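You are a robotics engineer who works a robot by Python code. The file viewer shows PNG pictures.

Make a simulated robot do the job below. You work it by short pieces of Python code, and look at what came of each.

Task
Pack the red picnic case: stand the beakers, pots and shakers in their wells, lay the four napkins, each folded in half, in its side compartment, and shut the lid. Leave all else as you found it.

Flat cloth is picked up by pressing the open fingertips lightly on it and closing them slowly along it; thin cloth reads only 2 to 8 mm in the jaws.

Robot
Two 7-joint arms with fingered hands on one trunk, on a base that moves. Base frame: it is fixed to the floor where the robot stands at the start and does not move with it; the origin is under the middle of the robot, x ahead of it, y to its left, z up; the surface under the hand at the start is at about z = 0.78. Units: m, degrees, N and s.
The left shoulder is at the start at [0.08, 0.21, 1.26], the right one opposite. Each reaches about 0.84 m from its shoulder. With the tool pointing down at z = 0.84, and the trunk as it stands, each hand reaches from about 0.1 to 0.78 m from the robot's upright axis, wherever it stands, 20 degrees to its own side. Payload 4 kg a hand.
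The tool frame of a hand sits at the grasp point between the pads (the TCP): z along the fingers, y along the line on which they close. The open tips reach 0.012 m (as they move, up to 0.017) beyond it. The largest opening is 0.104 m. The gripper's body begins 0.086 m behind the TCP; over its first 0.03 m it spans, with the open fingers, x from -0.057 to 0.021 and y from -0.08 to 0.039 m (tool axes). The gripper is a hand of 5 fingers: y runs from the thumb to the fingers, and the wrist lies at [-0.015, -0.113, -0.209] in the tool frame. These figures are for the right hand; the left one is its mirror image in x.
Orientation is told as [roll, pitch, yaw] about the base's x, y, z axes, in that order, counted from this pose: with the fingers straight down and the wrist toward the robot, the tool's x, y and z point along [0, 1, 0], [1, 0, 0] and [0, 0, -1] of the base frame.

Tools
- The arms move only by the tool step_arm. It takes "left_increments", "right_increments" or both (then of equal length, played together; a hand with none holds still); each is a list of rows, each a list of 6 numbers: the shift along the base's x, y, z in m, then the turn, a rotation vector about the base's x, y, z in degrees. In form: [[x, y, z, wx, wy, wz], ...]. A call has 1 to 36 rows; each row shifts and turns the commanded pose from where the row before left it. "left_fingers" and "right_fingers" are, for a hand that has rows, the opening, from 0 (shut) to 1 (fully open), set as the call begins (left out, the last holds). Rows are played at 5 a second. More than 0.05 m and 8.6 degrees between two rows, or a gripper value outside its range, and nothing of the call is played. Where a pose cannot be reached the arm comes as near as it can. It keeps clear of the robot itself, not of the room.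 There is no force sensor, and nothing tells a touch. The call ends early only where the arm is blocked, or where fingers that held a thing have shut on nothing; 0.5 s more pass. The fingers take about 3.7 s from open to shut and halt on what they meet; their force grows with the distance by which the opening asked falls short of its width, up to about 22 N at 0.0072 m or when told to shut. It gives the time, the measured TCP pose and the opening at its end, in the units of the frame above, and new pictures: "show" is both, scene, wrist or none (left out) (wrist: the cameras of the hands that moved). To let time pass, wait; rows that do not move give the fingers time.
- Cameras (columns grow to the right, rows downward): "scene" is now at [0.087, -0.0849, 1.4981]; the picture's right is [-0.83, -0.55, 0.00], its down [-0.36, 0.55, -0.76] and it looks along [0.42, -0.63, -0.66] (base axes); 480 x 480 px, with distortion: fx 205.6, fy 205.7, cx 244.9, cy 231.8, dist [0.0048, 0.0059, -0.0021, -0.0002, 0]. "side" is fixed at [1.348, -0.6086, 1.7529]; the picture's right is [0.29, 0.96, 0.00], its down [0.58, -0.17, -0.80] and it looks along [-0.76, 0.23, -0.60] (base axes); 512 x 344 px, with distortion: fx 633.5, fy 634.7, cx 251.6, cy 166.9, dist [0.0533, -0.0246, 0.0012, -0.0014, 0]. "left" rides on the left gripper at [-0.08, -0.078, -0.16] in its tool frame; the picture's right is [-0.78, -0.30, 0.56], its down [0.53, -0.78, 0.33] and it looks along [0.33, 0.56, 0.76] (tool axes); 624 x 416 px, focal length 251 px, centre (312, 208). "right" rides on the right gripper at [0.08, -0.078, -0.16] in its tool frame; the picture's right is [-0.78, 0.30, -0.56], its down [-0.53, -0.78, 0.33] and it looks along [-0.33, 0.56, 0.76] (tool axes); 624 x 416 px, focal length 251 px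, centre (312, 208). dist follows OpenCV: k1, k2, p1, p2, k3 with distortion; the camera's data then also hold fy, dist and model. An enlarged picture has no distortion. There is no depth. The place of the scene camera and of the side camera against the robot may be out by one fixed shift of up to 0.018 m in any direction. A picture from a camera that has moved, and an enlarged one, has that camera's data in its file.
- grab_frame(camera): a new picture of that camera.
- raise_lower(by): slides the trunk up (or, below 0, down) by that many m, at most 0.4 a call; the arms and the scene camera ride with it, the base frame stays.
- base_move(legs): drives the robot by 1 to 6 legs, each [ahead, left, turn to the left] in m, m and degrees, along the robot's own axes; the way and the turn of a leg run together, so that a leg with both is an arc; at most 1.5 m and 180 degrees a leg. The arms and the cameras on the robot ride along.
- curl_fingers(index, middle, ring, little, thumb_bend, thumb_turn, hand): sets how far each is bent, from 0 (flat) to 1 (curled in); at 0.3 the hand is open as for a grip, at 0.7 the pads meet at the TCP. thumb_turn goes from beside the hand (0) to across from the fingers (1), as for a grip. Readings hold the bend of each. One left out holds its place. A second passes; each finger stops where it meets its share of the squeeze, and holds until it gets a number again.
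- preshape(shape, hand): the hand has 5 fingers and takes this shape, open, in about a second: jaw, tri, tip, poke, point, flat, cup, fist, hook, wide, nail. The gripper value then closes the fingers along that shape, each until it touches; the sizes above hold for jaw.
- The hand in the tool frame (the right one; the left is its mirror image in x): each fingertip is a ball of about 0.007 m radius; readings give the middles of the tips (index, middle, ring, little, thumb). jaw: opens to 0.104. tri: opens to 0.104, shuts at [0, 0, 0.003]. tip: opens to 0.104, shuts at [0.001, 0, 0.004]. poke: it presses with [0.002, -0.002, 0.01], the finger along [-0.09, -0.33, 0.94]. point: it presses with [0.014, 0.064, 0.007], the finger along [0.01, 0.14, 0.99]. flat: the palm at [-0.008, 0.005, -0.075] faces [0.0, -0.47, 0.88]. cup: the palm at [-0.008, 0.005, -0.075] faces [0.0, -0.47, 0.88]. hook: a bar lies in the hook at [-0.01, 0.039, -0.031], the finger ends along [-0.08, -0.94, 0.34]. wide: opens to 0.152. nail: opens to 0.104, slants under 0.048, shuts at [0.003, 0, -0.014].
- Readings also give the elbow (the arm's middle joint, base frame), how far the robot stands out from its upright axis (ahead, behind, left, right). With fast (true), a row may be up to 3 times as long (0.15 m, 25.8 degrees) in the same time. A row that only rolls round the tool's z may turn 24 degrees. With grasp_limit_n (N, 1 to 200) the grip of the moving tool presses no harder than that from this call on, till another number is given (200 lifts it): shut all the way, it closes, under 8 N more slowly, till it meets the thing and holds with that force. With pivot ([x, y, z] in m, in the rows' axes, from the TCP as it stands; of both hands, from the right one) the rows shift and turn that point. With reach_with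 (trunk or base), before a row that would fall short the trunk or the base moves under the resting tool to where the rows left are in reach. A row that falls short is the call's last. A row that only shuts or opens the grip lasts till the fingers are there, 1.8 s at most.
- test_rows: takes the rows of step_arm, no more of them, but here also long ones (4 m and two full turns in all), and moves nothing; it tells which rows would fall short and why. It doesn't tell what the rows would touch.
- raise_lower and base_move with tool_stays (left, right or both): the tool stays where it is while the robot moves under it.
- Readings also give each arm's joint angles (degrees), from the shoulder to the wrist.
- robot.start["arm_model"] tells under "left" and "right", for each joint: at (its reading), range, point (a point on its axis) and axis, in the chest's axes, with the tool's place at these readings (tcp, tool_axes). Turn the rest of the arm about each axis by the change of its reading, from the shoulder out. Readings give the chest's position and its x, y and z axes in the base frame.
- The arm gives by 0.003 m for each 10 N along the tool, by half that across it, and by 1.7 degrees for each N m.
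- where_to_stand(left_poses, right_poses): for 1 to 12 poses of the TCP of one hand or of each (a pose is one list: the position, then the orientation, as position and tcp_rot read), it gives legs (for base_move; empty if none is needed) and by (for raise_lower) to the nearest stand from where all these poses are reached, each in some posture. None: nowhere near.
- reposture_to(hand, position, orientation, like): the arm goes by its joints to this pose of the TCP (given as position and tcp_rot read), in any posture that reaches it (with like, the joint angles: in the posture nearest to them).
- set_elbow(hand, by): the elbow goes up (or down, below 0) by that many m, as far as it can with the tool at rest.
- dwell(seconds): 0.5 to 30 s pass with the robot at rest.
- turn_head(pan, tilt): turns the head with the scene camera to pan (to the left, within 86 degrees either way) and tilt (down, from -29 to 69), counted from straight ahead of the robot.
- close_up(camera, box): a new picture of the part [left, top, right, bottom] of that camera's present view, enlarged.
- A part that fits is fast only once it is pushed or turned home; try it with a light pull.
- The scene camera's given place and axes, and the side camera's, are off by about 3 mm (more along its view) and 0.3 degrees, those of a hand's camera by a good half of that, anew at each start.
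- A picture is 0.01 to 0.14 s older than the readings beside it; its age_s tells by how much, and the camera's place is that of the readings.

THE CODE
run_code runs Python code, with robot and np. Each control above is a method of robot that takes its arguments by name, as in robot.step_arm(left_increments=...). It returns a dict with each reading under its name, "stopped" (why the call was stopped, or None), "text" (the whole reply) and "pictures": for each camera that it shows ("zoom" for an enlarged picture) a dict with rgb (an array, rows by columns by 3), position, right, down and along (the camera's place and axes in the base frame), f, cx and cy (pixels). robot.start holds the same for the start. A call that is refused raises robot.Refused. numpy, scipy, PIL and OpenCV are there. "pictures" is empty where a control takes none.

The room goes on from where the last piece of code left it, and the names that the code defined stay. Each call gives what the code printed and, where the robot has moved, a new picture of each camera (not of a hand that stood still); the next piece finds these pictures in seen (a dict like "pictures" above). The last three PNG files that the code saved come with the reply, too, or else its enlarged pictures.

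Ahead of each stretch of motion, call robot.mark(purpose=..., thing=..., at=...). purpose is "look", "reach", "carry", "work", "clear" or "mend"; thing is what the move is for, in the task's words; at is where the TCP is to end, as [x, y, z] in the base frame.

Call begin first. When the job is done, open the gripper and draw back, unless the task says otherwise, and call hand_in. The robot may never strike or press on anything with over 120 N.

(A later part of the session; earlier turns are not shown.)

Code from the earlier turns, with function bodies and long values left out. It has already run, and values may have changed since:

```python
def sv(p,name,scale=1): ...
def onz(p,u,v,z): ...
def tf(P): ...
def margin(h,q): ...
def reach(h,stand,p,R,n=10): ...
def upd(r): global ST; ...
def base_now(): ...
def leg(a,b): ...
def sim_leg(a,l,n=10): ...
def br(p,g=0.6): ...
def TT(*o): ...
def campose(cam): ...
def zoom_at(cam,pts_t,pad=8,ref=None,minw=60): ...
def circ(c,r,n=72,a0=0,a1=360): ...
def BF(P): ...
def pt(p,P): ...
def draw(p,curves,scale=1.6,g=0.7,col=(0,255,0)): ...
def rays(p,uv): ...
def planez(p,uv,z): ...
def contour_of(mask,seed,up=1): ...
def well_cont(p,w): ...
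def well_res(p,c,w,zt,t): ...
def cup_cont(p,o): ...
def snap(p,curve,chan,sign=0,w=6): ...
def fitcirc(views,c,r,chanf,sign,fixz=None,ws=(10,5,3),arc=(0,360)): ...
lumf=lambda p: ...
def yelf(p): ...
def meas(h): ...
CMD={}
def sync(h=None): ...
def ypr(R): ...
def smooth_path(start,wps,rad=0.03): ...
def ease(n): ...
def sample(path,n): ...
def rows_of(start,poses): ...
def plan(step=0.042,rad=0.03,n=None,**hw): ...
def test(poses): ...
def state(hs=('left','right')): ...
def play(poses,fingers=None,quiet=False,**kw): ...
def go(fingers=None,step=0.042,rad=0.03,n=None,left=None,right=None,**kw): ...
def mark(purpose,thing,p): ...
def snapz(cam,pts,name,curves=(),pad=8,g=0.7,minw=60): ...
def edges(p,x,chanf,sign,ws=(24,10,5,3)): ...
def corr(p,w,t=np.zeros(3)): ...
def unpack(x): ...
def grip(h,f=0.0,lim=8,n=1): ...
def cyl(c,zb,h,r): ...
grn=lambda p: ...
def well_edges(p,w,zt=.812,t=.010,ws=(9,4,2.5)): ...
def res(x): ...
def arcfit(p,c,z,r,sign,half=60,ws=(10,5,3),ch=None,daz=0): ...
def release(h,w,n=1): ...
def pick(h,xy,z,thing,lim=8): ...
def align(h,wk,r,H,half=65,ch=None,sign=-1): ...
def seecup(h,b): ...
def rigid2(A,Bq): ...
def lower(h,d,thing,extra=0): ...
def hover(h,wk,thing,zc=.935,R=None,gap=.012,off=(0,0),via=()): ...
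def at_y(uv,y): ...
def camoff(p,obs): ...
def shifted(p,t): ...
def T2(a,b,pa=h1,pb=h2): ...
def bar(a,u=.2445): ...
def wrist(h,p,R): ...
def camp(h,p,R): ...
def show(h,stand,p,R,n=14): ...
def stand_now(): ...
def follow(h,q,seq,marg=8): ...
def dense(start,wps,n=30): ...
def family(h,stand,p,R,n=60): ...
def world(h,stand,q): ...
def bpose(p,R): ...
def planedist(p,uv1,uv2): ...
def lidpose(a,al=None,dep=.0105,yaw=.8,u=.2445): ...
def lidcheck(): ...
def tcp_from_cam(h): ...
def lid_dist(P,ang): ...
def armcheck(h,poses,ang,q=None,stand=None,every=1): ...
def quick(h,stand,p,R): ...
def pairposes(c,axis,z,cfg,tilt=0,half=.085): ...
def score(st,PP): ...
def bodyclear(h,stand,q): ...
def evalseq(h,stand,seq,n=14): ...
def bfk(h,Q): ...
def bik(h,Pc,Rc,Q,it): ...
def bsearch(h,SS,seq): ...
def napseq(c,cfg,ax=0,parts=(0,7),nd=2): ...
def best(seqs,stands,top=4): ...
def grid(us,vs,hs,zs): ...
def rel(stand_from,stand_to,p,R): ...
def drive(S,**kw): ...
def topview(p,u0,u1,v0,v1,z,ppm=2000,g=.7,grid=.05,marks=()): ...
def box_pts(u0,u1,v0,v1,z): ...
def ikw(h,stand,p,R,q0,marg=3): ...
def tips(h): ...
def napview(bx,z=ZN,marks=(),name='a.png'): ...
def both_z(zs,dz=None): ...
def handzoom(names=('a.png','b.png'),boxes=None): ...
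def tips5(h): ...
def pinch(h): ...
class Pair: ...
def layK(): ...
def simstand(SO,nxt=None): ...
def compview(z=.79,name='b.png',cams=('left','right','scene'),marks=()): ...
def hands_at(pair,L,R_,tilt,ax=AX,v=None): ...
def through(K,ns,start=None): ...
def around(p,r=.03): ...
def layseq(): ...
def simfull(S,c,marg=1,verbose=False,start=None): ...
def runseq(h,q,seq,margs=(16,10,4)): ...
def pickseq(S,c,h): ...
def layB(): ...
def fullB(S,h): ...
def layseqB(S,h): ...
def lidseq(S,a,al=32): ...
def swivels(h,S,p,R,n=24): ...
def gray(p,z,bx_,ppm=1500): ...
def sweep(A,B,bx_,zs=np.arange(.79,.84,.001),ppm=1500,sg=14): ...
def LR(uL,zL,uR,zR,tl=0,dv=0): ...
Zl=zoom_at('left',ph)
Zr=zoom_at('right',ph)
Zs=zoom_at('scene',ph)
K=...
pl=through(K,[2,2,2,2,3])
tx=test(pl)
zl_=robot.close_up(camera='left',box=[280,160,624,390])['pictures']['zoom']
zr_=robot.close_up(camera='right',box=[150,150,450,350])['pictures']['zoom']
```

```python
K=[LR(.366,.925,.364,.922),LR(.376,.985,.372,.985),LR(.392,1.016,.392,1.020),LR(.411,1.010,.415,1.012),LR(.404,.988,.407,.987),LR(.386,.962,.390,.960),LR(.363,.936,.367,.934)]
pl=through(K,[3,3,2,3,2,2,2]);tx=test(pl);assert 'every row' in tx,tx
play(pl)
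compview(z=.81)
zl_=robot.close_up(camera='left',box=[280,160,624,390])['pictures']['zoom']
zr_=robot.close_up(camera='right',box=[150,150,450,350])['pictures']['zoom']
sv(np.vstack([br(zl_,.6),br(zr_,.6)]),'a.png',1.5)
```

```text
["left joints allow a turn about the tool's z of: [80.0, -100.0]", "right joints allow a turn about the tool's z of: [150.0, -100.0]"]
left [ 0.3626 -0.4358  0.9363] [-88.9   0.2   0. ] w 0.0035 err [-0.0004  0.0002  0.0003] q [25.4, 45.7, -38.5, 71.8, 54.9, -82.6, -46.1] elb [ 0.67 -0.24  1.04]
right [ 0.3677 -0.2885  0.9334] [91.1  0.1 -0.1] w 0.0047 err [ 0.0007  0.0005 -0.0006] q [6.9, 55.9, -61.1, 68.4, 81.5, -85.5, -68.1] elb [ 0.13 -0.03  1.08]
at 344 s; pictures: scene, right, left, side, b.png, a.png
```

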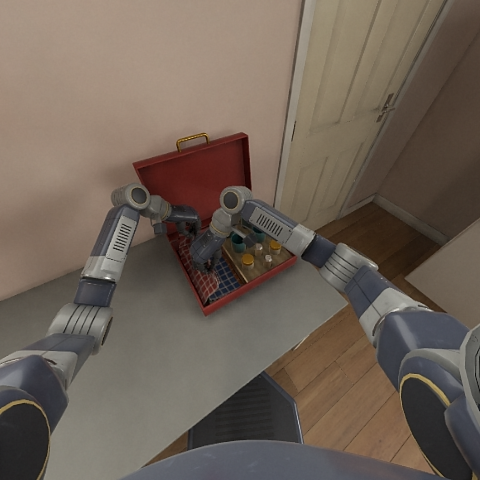

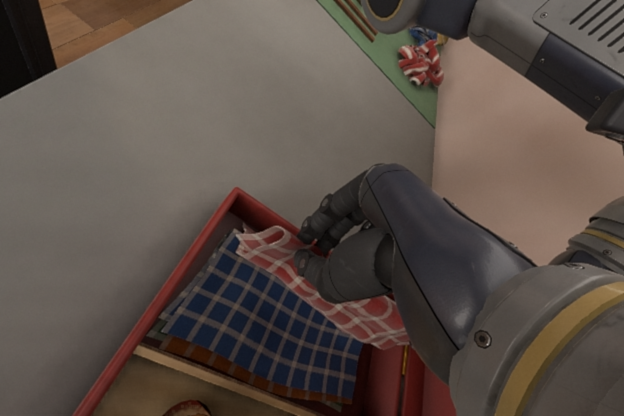

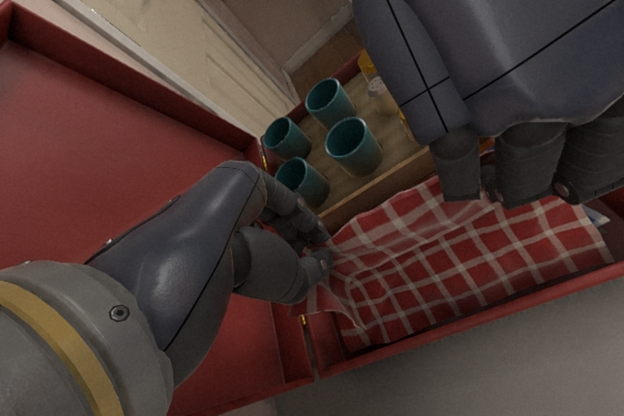

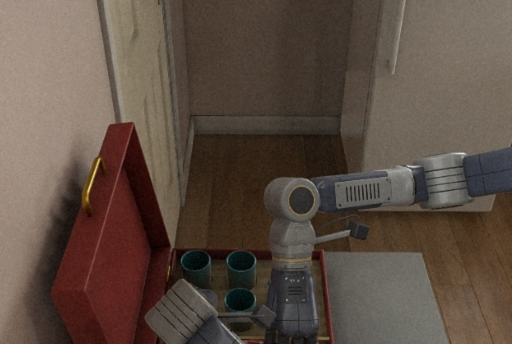

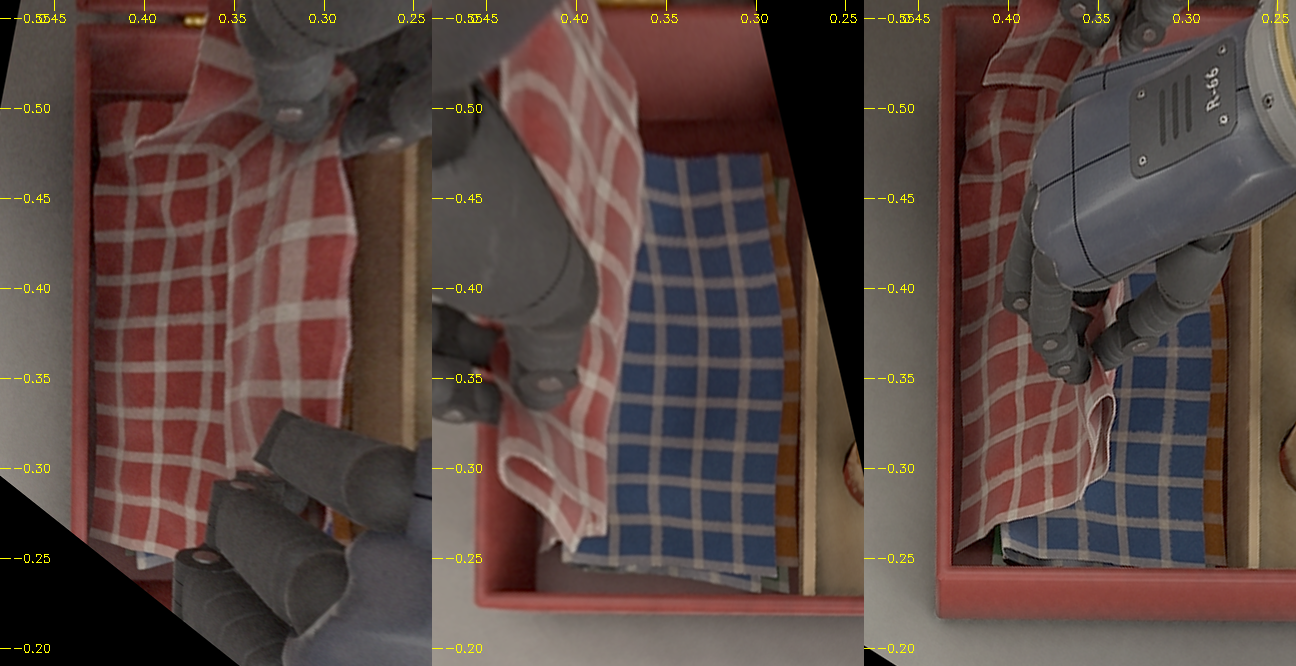

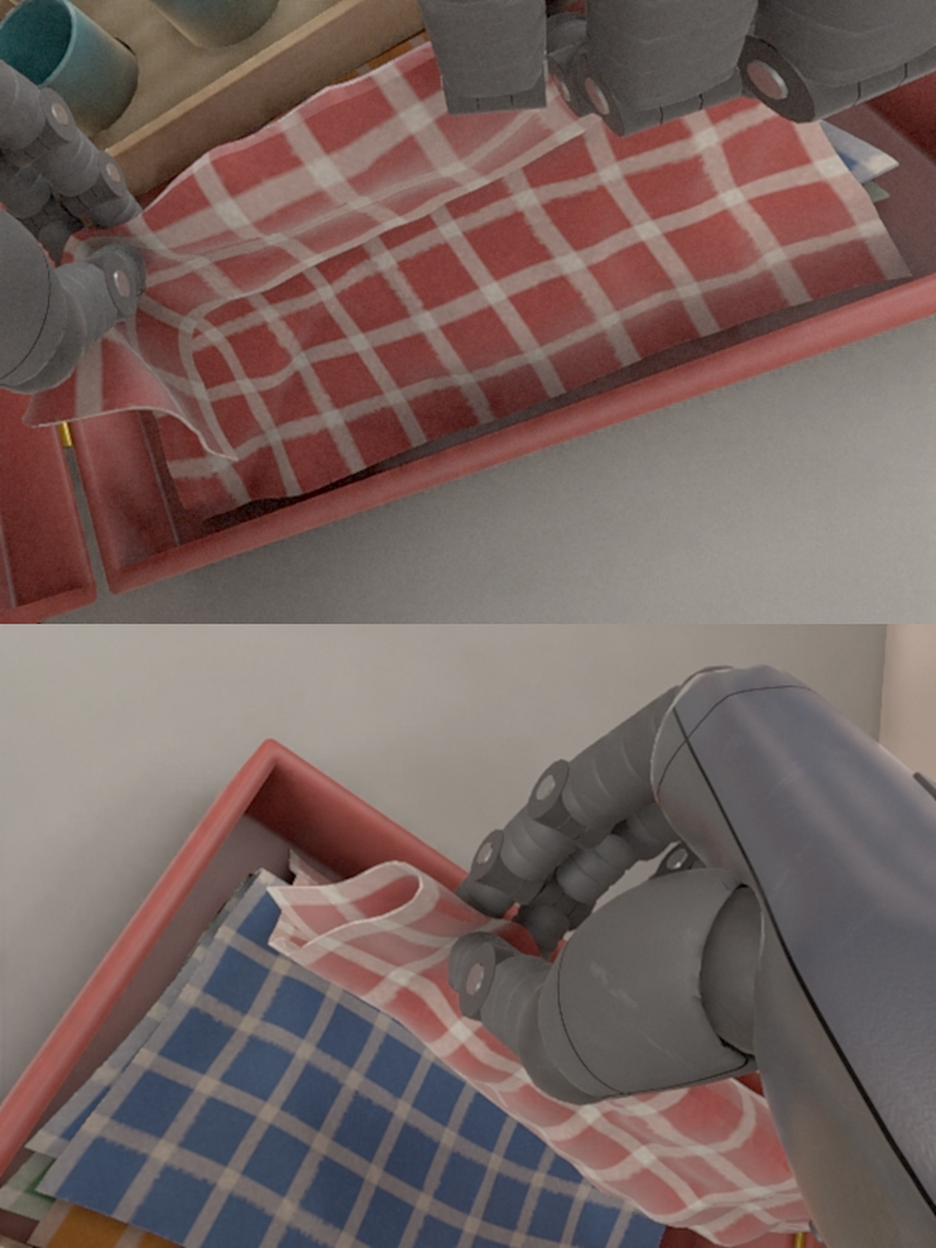

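```python
K=[LR(.338,.938,.346,.940,0,.006)]
play(through(K,[3]))
compview(z=.81)
zl_=robot.close_up(camera='left',box=[280,160,624,390])['pictures']['zoom']
sv(br(zl_,.6),'a.png',1.5)
```

```text
["left joints allow a turn about the tool's z of: [70.0, -100.0]", "right joints allow a turn about the tool's z of: [150.0, -100.0]"]
left [ 0.3377 -0.4297  0.938 ] [-88.9   0.2   0. ] w 0.0035 err [-0.0003  0.0003  0.    ] q [21.9, 46.7, -38.6, 70.4, 54.1, -80.9, -43.5] elb [ 0.65 -0.24  1.04]
right [ 0.347  -0.2827  0.9397] [91.2  0.1 -0.2] w 0.0047 err [ 0.001   0.0003 -0.0003] q [9.9, 55.7, -60.6, 70.0, 81.8, -87.9, -69.2] elb [ 0.12 -0.03  1.08]
at 346 s; pictures: scene, right, left, side, b.png, a.png
```

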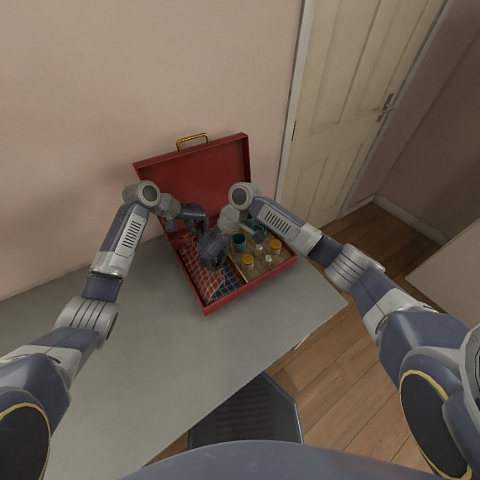

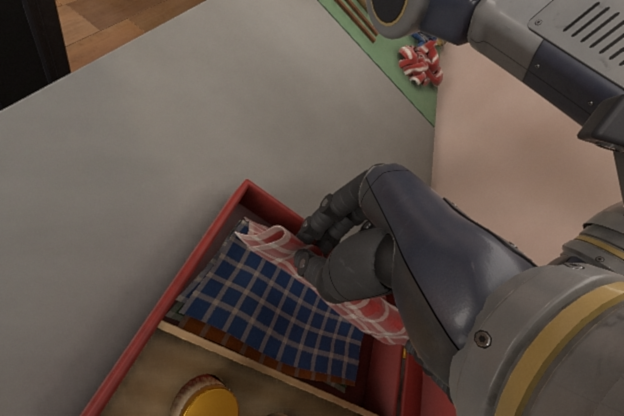

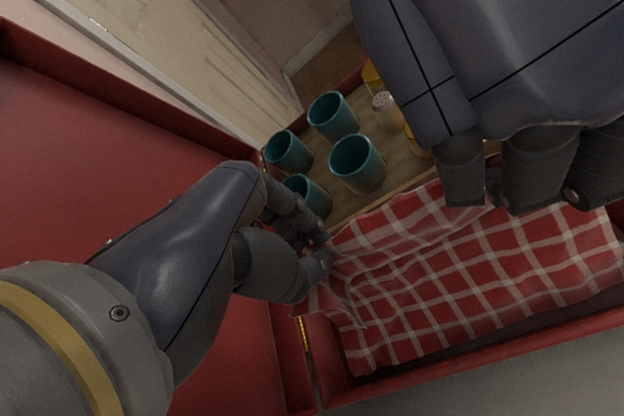

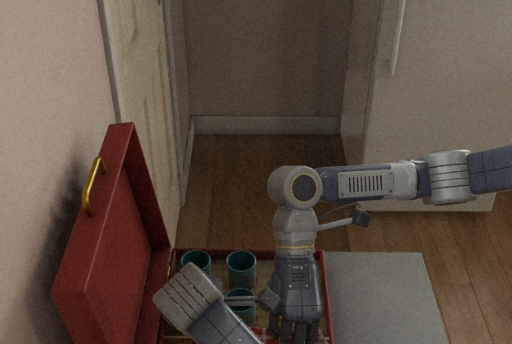

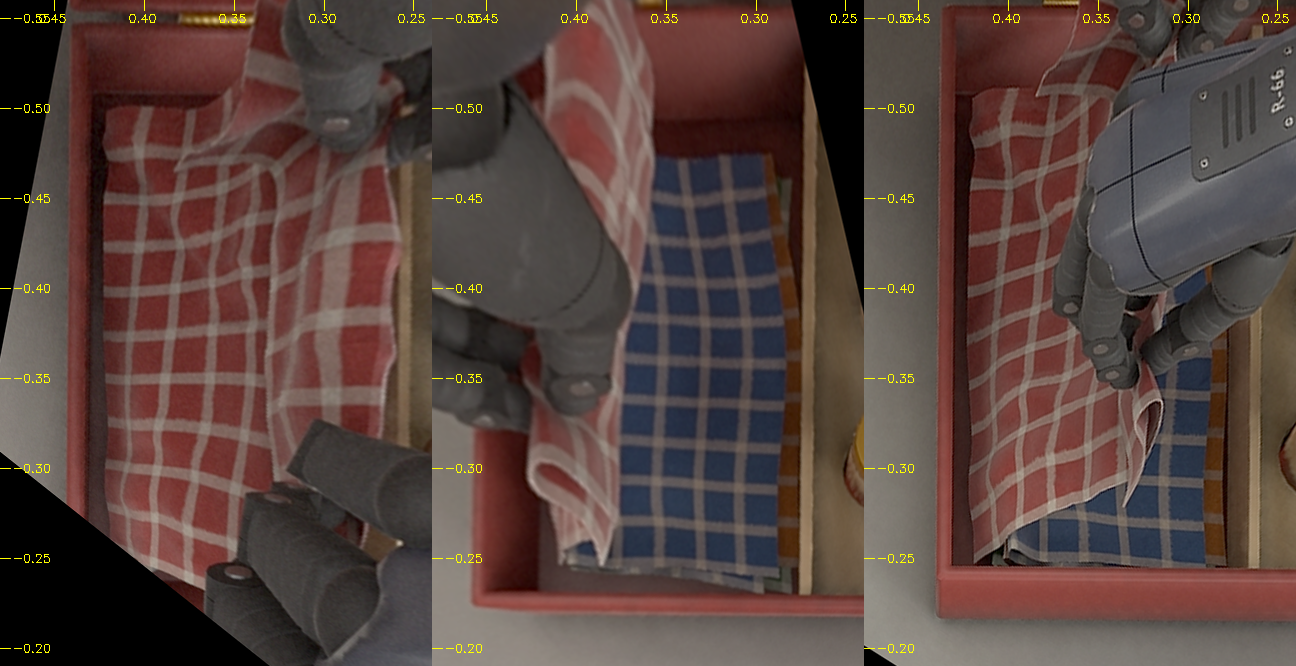

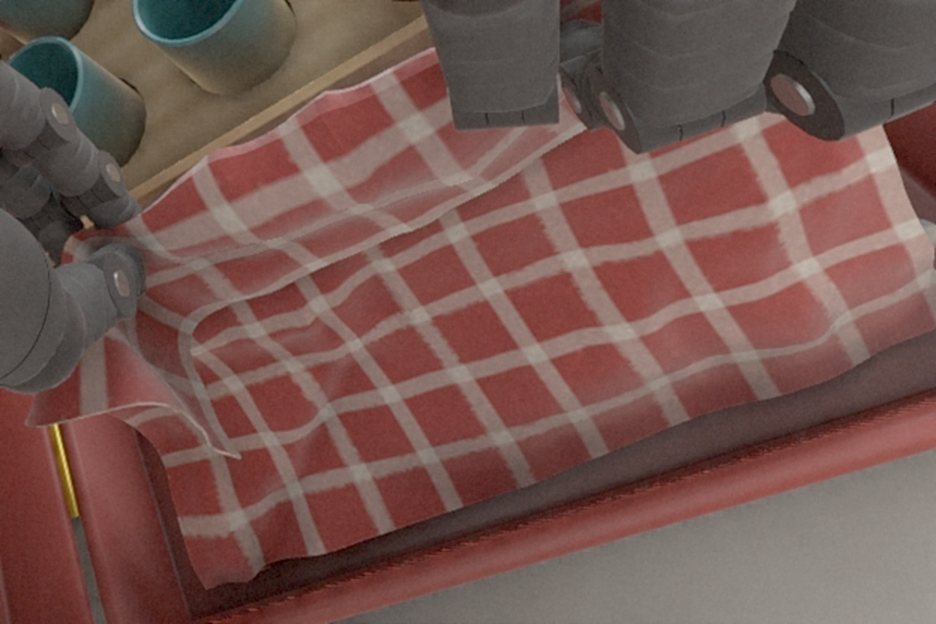

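```python
K=[LR(.323,.938,.331,.940,0,.006),LR(.321,.912,.327,.912,0,.006),LR(.326,.888,.330,.886,0,.005)]
play(through(K,[2,2,2]))
compview(z=.81)
zl_=robot.close_up(camera='left',box=[280,160,624,390])['pictures']['zoom']
zr_=robot.close_up(camera='right',box=[150,150,450,350])['pictures']['zoom']
sv(np.vstack([br(zl_,.6),br(zr_,.6)]),'a.png',1.5)
```

```text
["left joints allow a turn about the tool's z of: [60.0, -100.0]", "right joints allow a turn about the tool's z of: [170.0, -100.0]"]
left [ 0.3265 -0.4308  0.888 ] [-88.9   0.1   0. ] w 0.0035 err [0.0005 0.0002 0.    ] q [20.4, 44.3, -40.7, 64.1, 54.1, -73.4, -47.5] elb [ 0.65 -0.23  1.03]
right [ 0.331  -0.2833  0.8856] [91.2  0.2 -0.1] w 0.0047 err [ 0.001   0.0007 -0.0004] q [10.8, 51.3, -61.6, 64.3, 79.2, -84.7, -77.1] elb [ 0.13 -0.01  1.06]
at 348 s; pictures: scene, right, left, side, b.png, a.png
```

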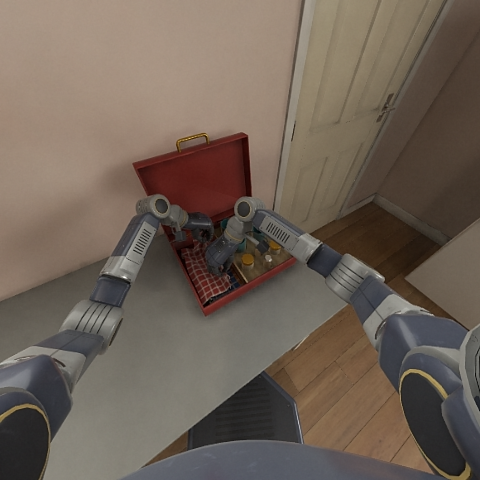

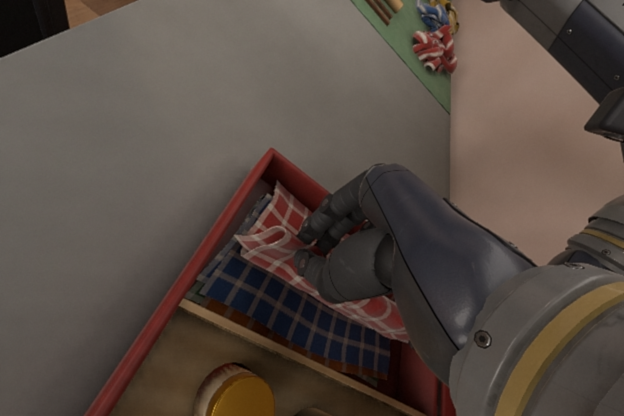

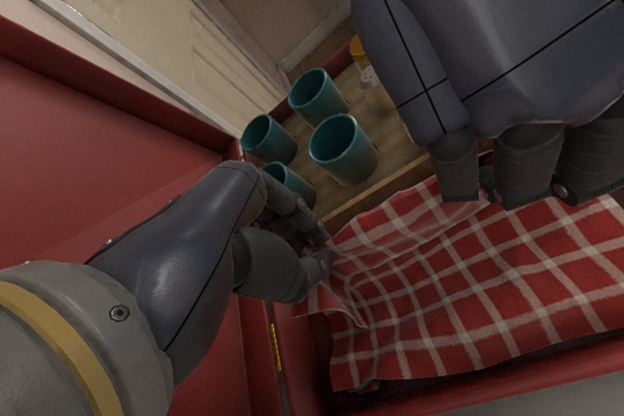

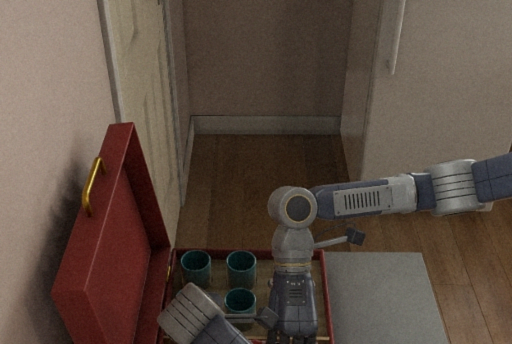

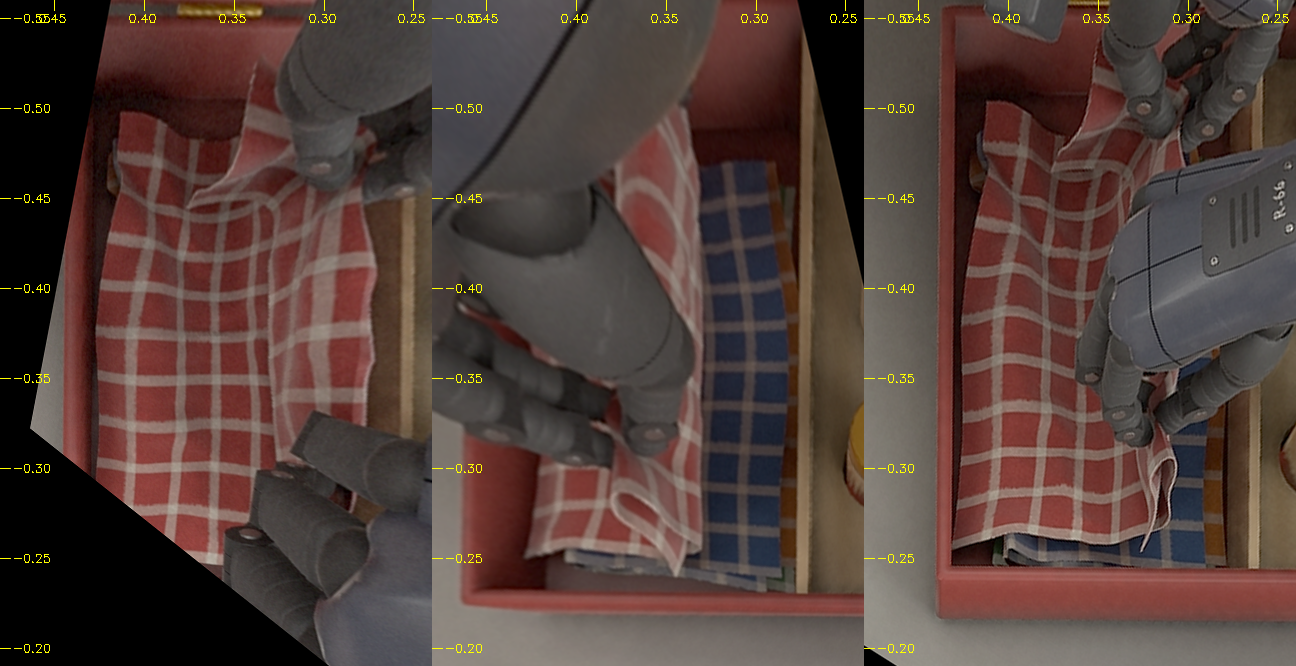

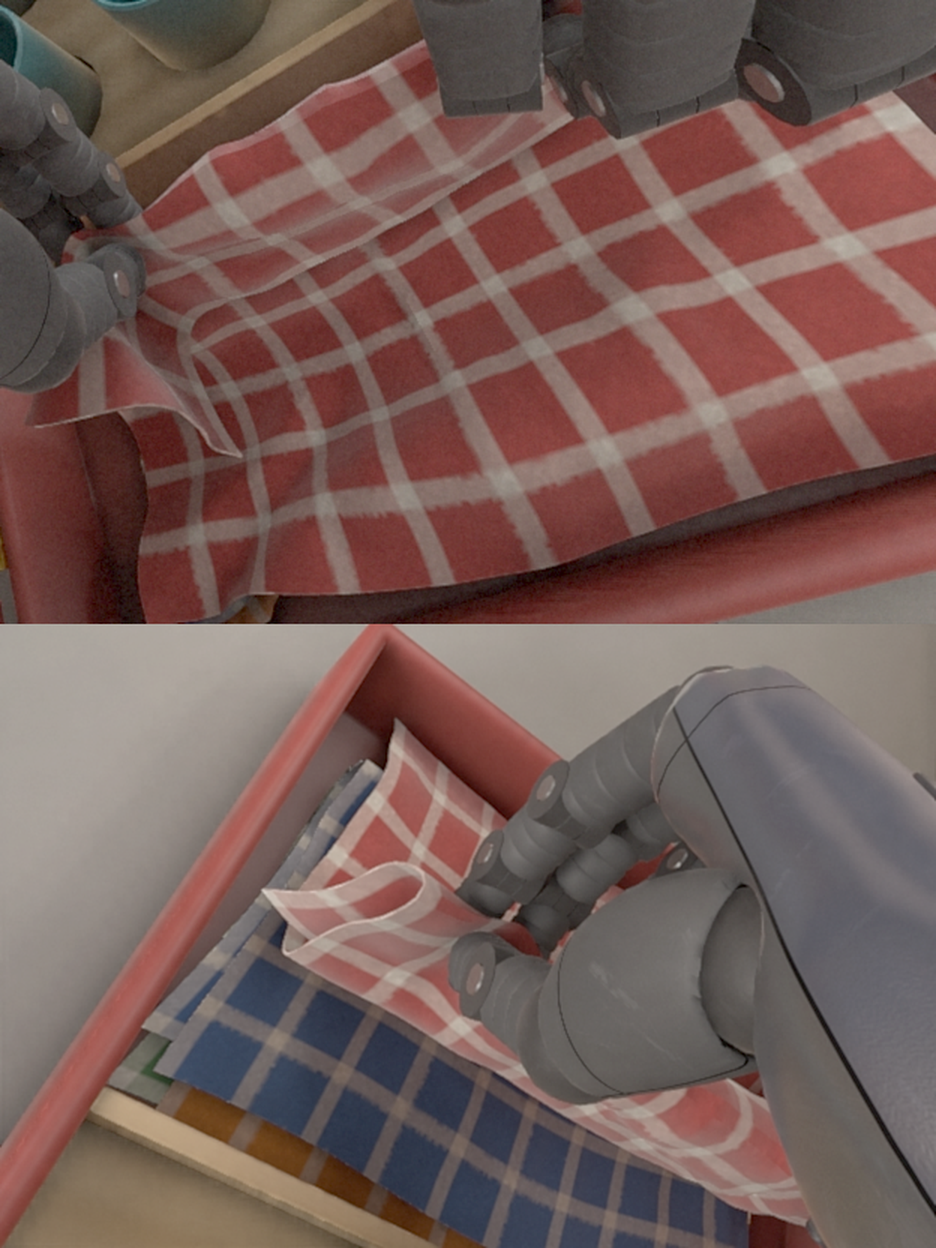

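```python
K=[LR(.335,.874,.338,.872,0,.001),LR(.370,.871,.375,.867,0,-.004),LR(.402,.870,.411,.865,0,-.006)]
pl=through(K,[2,3,3]);tx=test(pl);assert 'every row' in tx,tx
play(pl)
compview(z=.815)
zl_=robot.close_up(camera='left',box=[280,160,624,390])['pictures']['zoom']
zr_=robot.close_up(camera='right',box=[150,150,450,350])['pictures']['zoom']
sv(np.vstack([br(zl_,.6),br(zr_,.6)]),'a.png',1.5)
```

```text
["left joints allow a turn about the tool's z of: [70.0, -100.0]", "right joints allow a turn about the tool's z of: [190.0, -70.0]"]
left [ 0.4023 -0.4416  0.8702] [-88.9   0.1   0. ] w 0.0035 err [0.0003 0.0004 0.0002] q [30.9, 38.9, -39.5, 68.0, 54.4, -78.0, -56.8] elb [ 0.68 -0.21  1.02]
right [ 0.4113 -0.2944  0.8648] [91.2  0.1 -0.1] w 0.0047 err [ 0.0003  0.0006 -0.0002] q [-0.7, 51.0, -62.3, 59.7, 78.2, -76.5, -72.2] elb [ 0.17 -0.04  1.06]
at 350 s; pictures: scene, right, left, side, b.png, a.png
```

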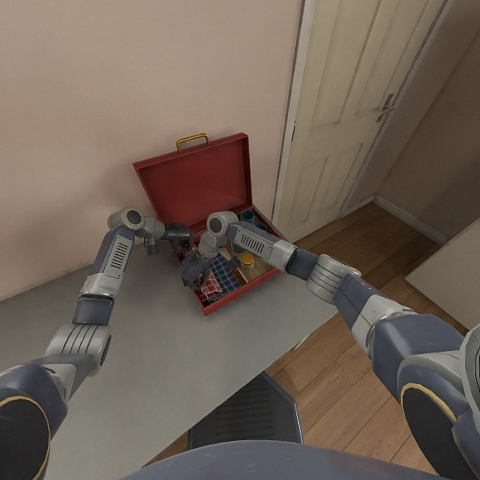

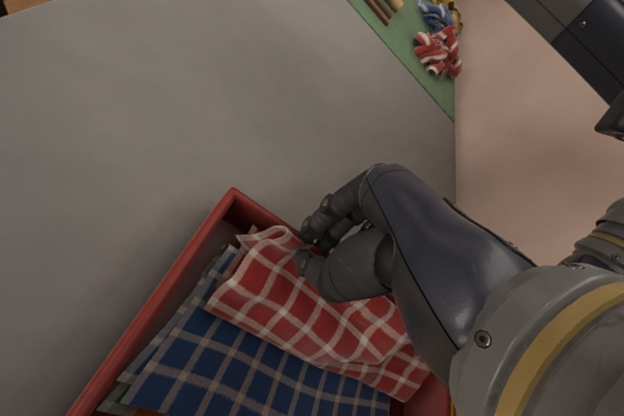

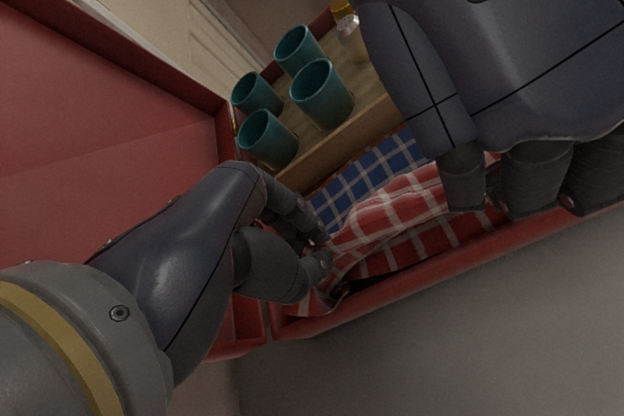

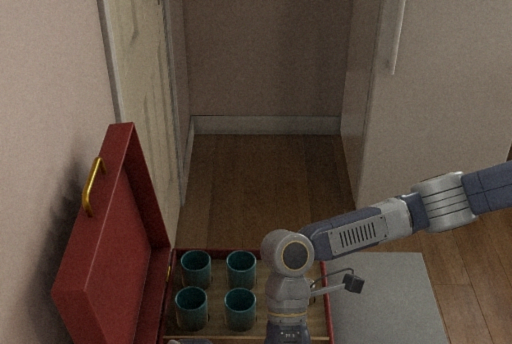

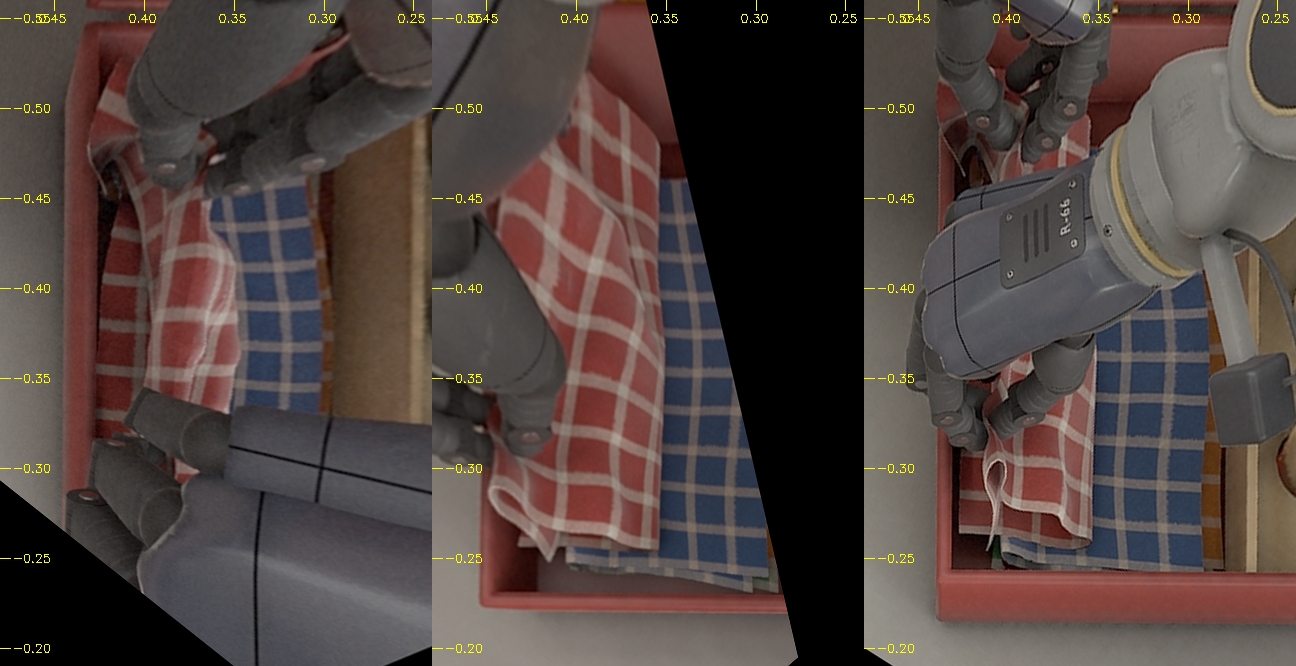

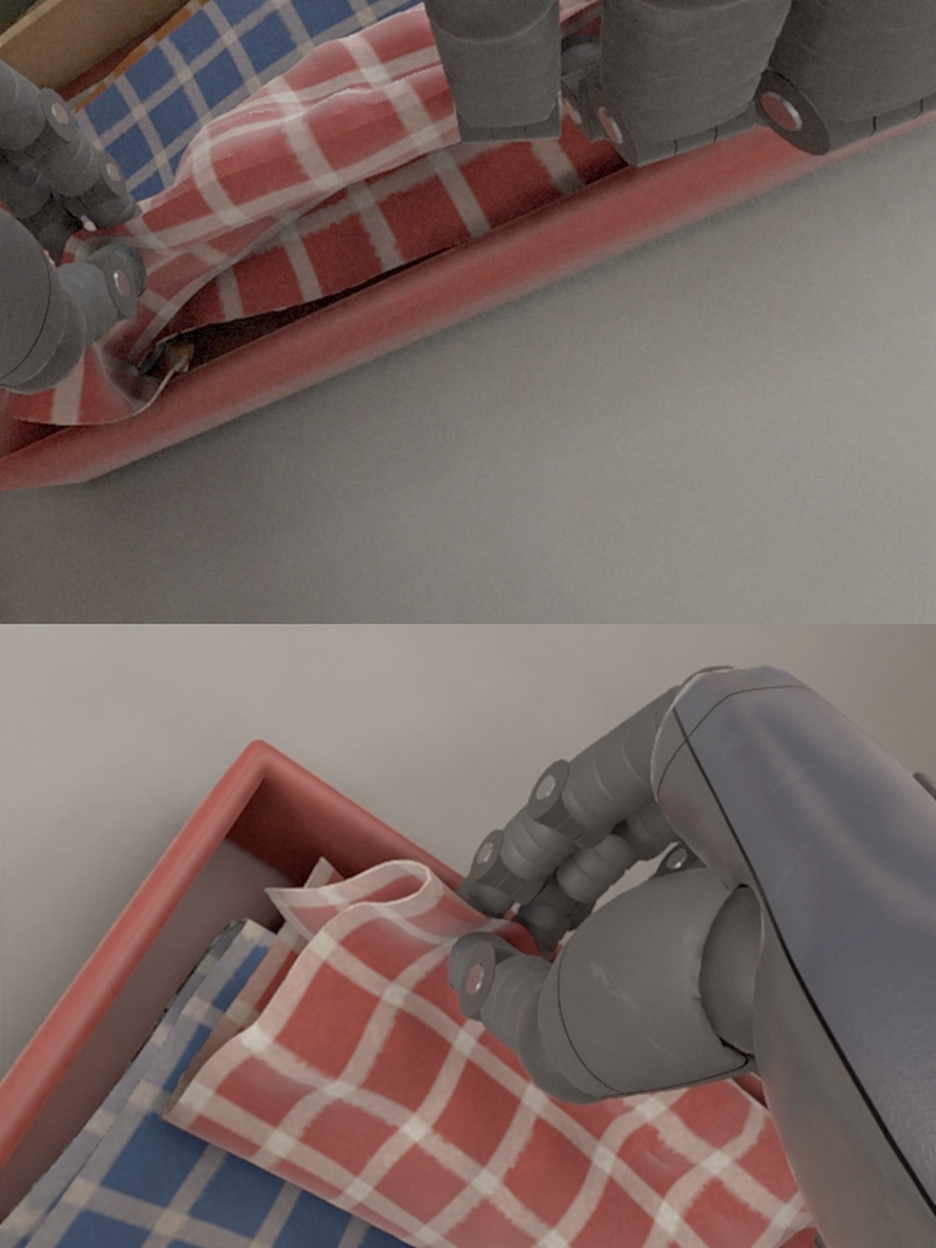

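```python
K=[LR(.400,.858,.412,.854,-7,-.006),LR(.381,.842,.398,.841,-11,-.006),LR(.356,.828,.375,.828,-9,-.006)]
pl=through(K,[2,2,3]);tx=test(pl);assert 'every row' in tx,tx
play(pl)
compview(z=.812)
zl_=robot.close_up(camera='left',box=[280,160,624,390])['pictures']['zoom']
zr_=robot.close_up(camera='right',box=[150,150,450,350])['pictures']['zoom']
sv(np.vstack([br(zl_,.6),br(zr_,.6)]),'a.png',1.5)
```

```text
["left joints allow a turn about the tool's z of: [40.0, -90.0]", "right joints allow a turn about the tool's z of: [200.0, -50.0]"]
left [ 0.3554 -0.4424  0.8286] [-88.9   9.   -0.2] w 0.0032 err [-0.0006 -0.0004  0.0006] q [18.5, 44.8, -41.9, 54.0, 49.6, -71.8, -50.9] elb [ 0.64 -0.23  1.03]
right [ 0.3751 -0.2942  0.8279] [91.2 -9.2 -0.1] w 0.0047 err [ 0.0001  0.0008 -0.0001] q [2.8, 46.7, -57.2, 49.7, 85.0, -77.5, -89.8] elb [ 0.16 -0.02  1.04]
at 352 s; pictures: scene, right, left, side, b.png, a.png
```

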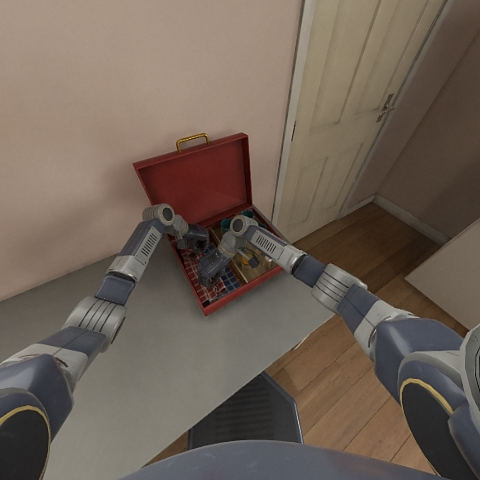

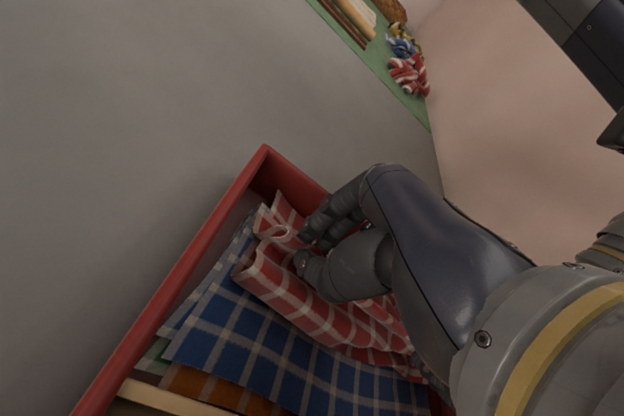

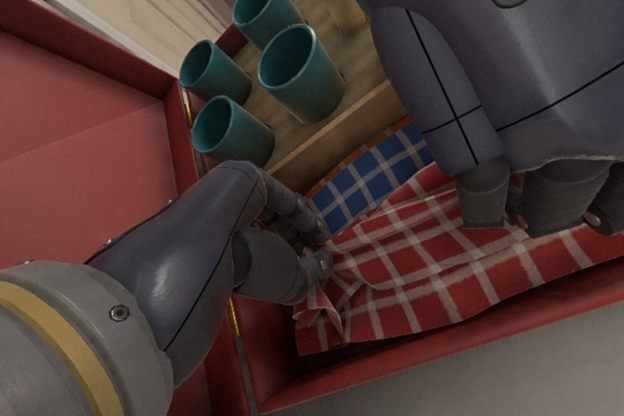

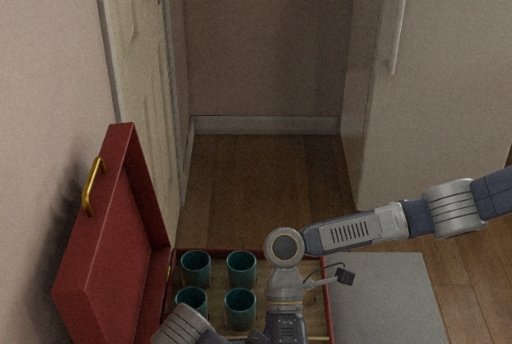

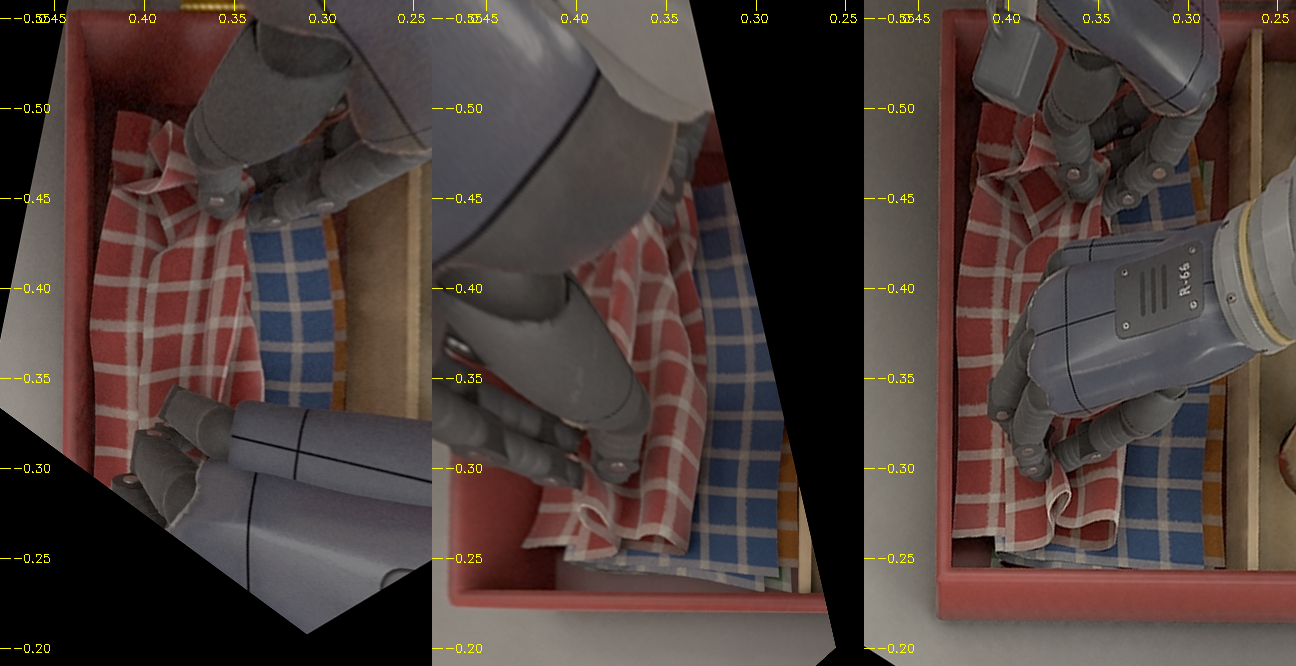

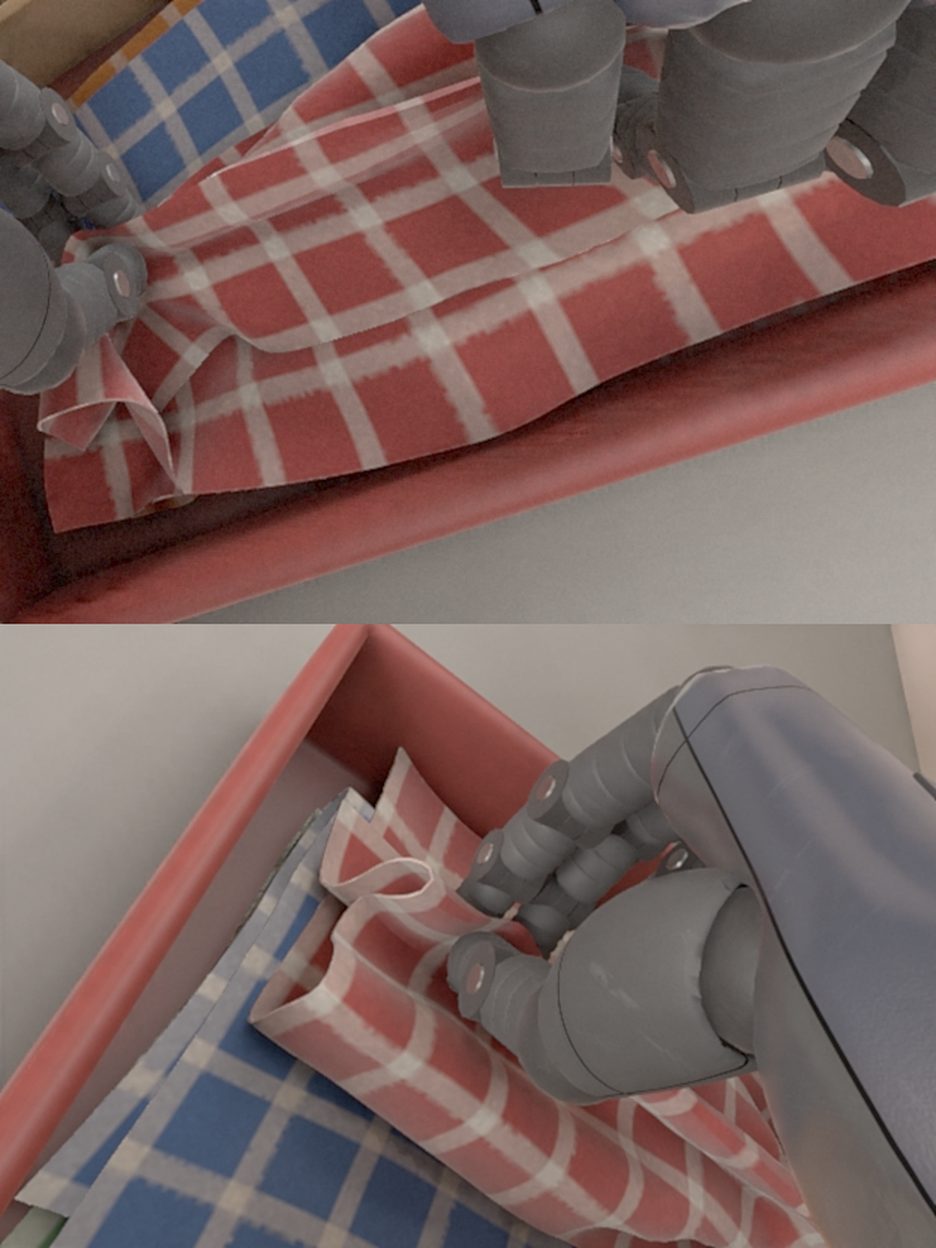

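```python
play(through([LR(.358,.820,.376,.821,-9,-.006)],[1]),quiet=True)
K=[LR(.368,.820,.380,.821,-9,-.006)]
r=play(through(K,[8]),fingers={'left':0.052/0.104,'right':0.042/0.104})
if r['stopped']: sync()
print(tips5('left').round(3));print(tips5('right').round(3))
mark('clear','red napkin',(0.385,-0.295,0.91))
d=[(0.001,0.008),(0.002,0.022),(0.004,0.042),(0.006,0.064),(0.008,0.082)]
play({h:[(CMD[h][0]+[a,0,b],CMD[h][1]) for a,b in d] for h in ('left','right')})
compview(z=.812)
zl_=robot.close_up(camera='left',box=[280,160,624,390])['pictures']['zoom']
zr_=robot.close_up(camera='right',box=[150,190,450,390])['pictures']['zoom']
sv(np.vstack([br(zl_,.6),br(zr_,.6)]),'a.png',1.5)
```

```text
["left joints allow a turn about the tool's z of: [40.0, -90.0]", "right joints allow a turn about the tool's z of: [200.0, -50.0]"]
["left joints allow a turn about the tool's z of: [40.0, -100.0]", "right joints allow a turn about the tool's z of: [210.0, -50.0]"]
left [ 0.3684 -0.4422  0.8202] [-88.9   9.   -0.2] w 0.051 err [ 0.0004 -0.0002  0.0002] q [20.3, 43.2, -41.9, 54.8, 49.2, -71.9, -52.5] elb [ 0.65 -0.23  1.03]
right [ 0.3802 -0.2937  0.8207] [91.2 -9.2 -0.1] w 0.0415 err [ 0.0002  0.0013 -0.0003] q [2.6, 46.9, -59.2, 48.9, 86.6, -75.8, -90.2] elb [ 0.17 -0.02  1.05]
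[[ 0.337 -0.436  0.811]
 [ 0.337 -0.454  0.811]
 [ 0.337 -0.471  0.815]
 [ 0.333 -0.486  0.827]
 [ 0.402 -0.441  0.823]]
[[ 0.409 -0.288  0.821]
 [ 0.409 -0.304  0.821]
 [ 0.408 -0.321  0.826]
 [ 0.41  -0.336  0.838]
 [ 0.352 -0.295  0.813]]
["left joints allow a turn about the tool's z of: [60.0, -100.0]", "right joints allow a turn about the tool's z of: [170.0, -90.0]"]
left [ 0.3765 -0.4426  0.9023] [-88.9   9.   -0.2] w 0.051 err [ 0.0005 -0.0006  0.0003] q [23.6, 47.7, -42.0, 65.6, 50.7, -83.2, -45.5] elb [ 0.66 -0.25  1.04]
right [ 0.389  -0.2937  0.9029] [91.2 -9.2 -0.1] w 0.0415 err [ 0.001   0.0013 -0.0001] q [5.1, 50.8, -57.9, 61.5, 85.9, -81.6, -77.4] elb [ 0.15 -0.02  1.06]
at 357 s; pictures: scene, right, left, side, b.png, a.png
```

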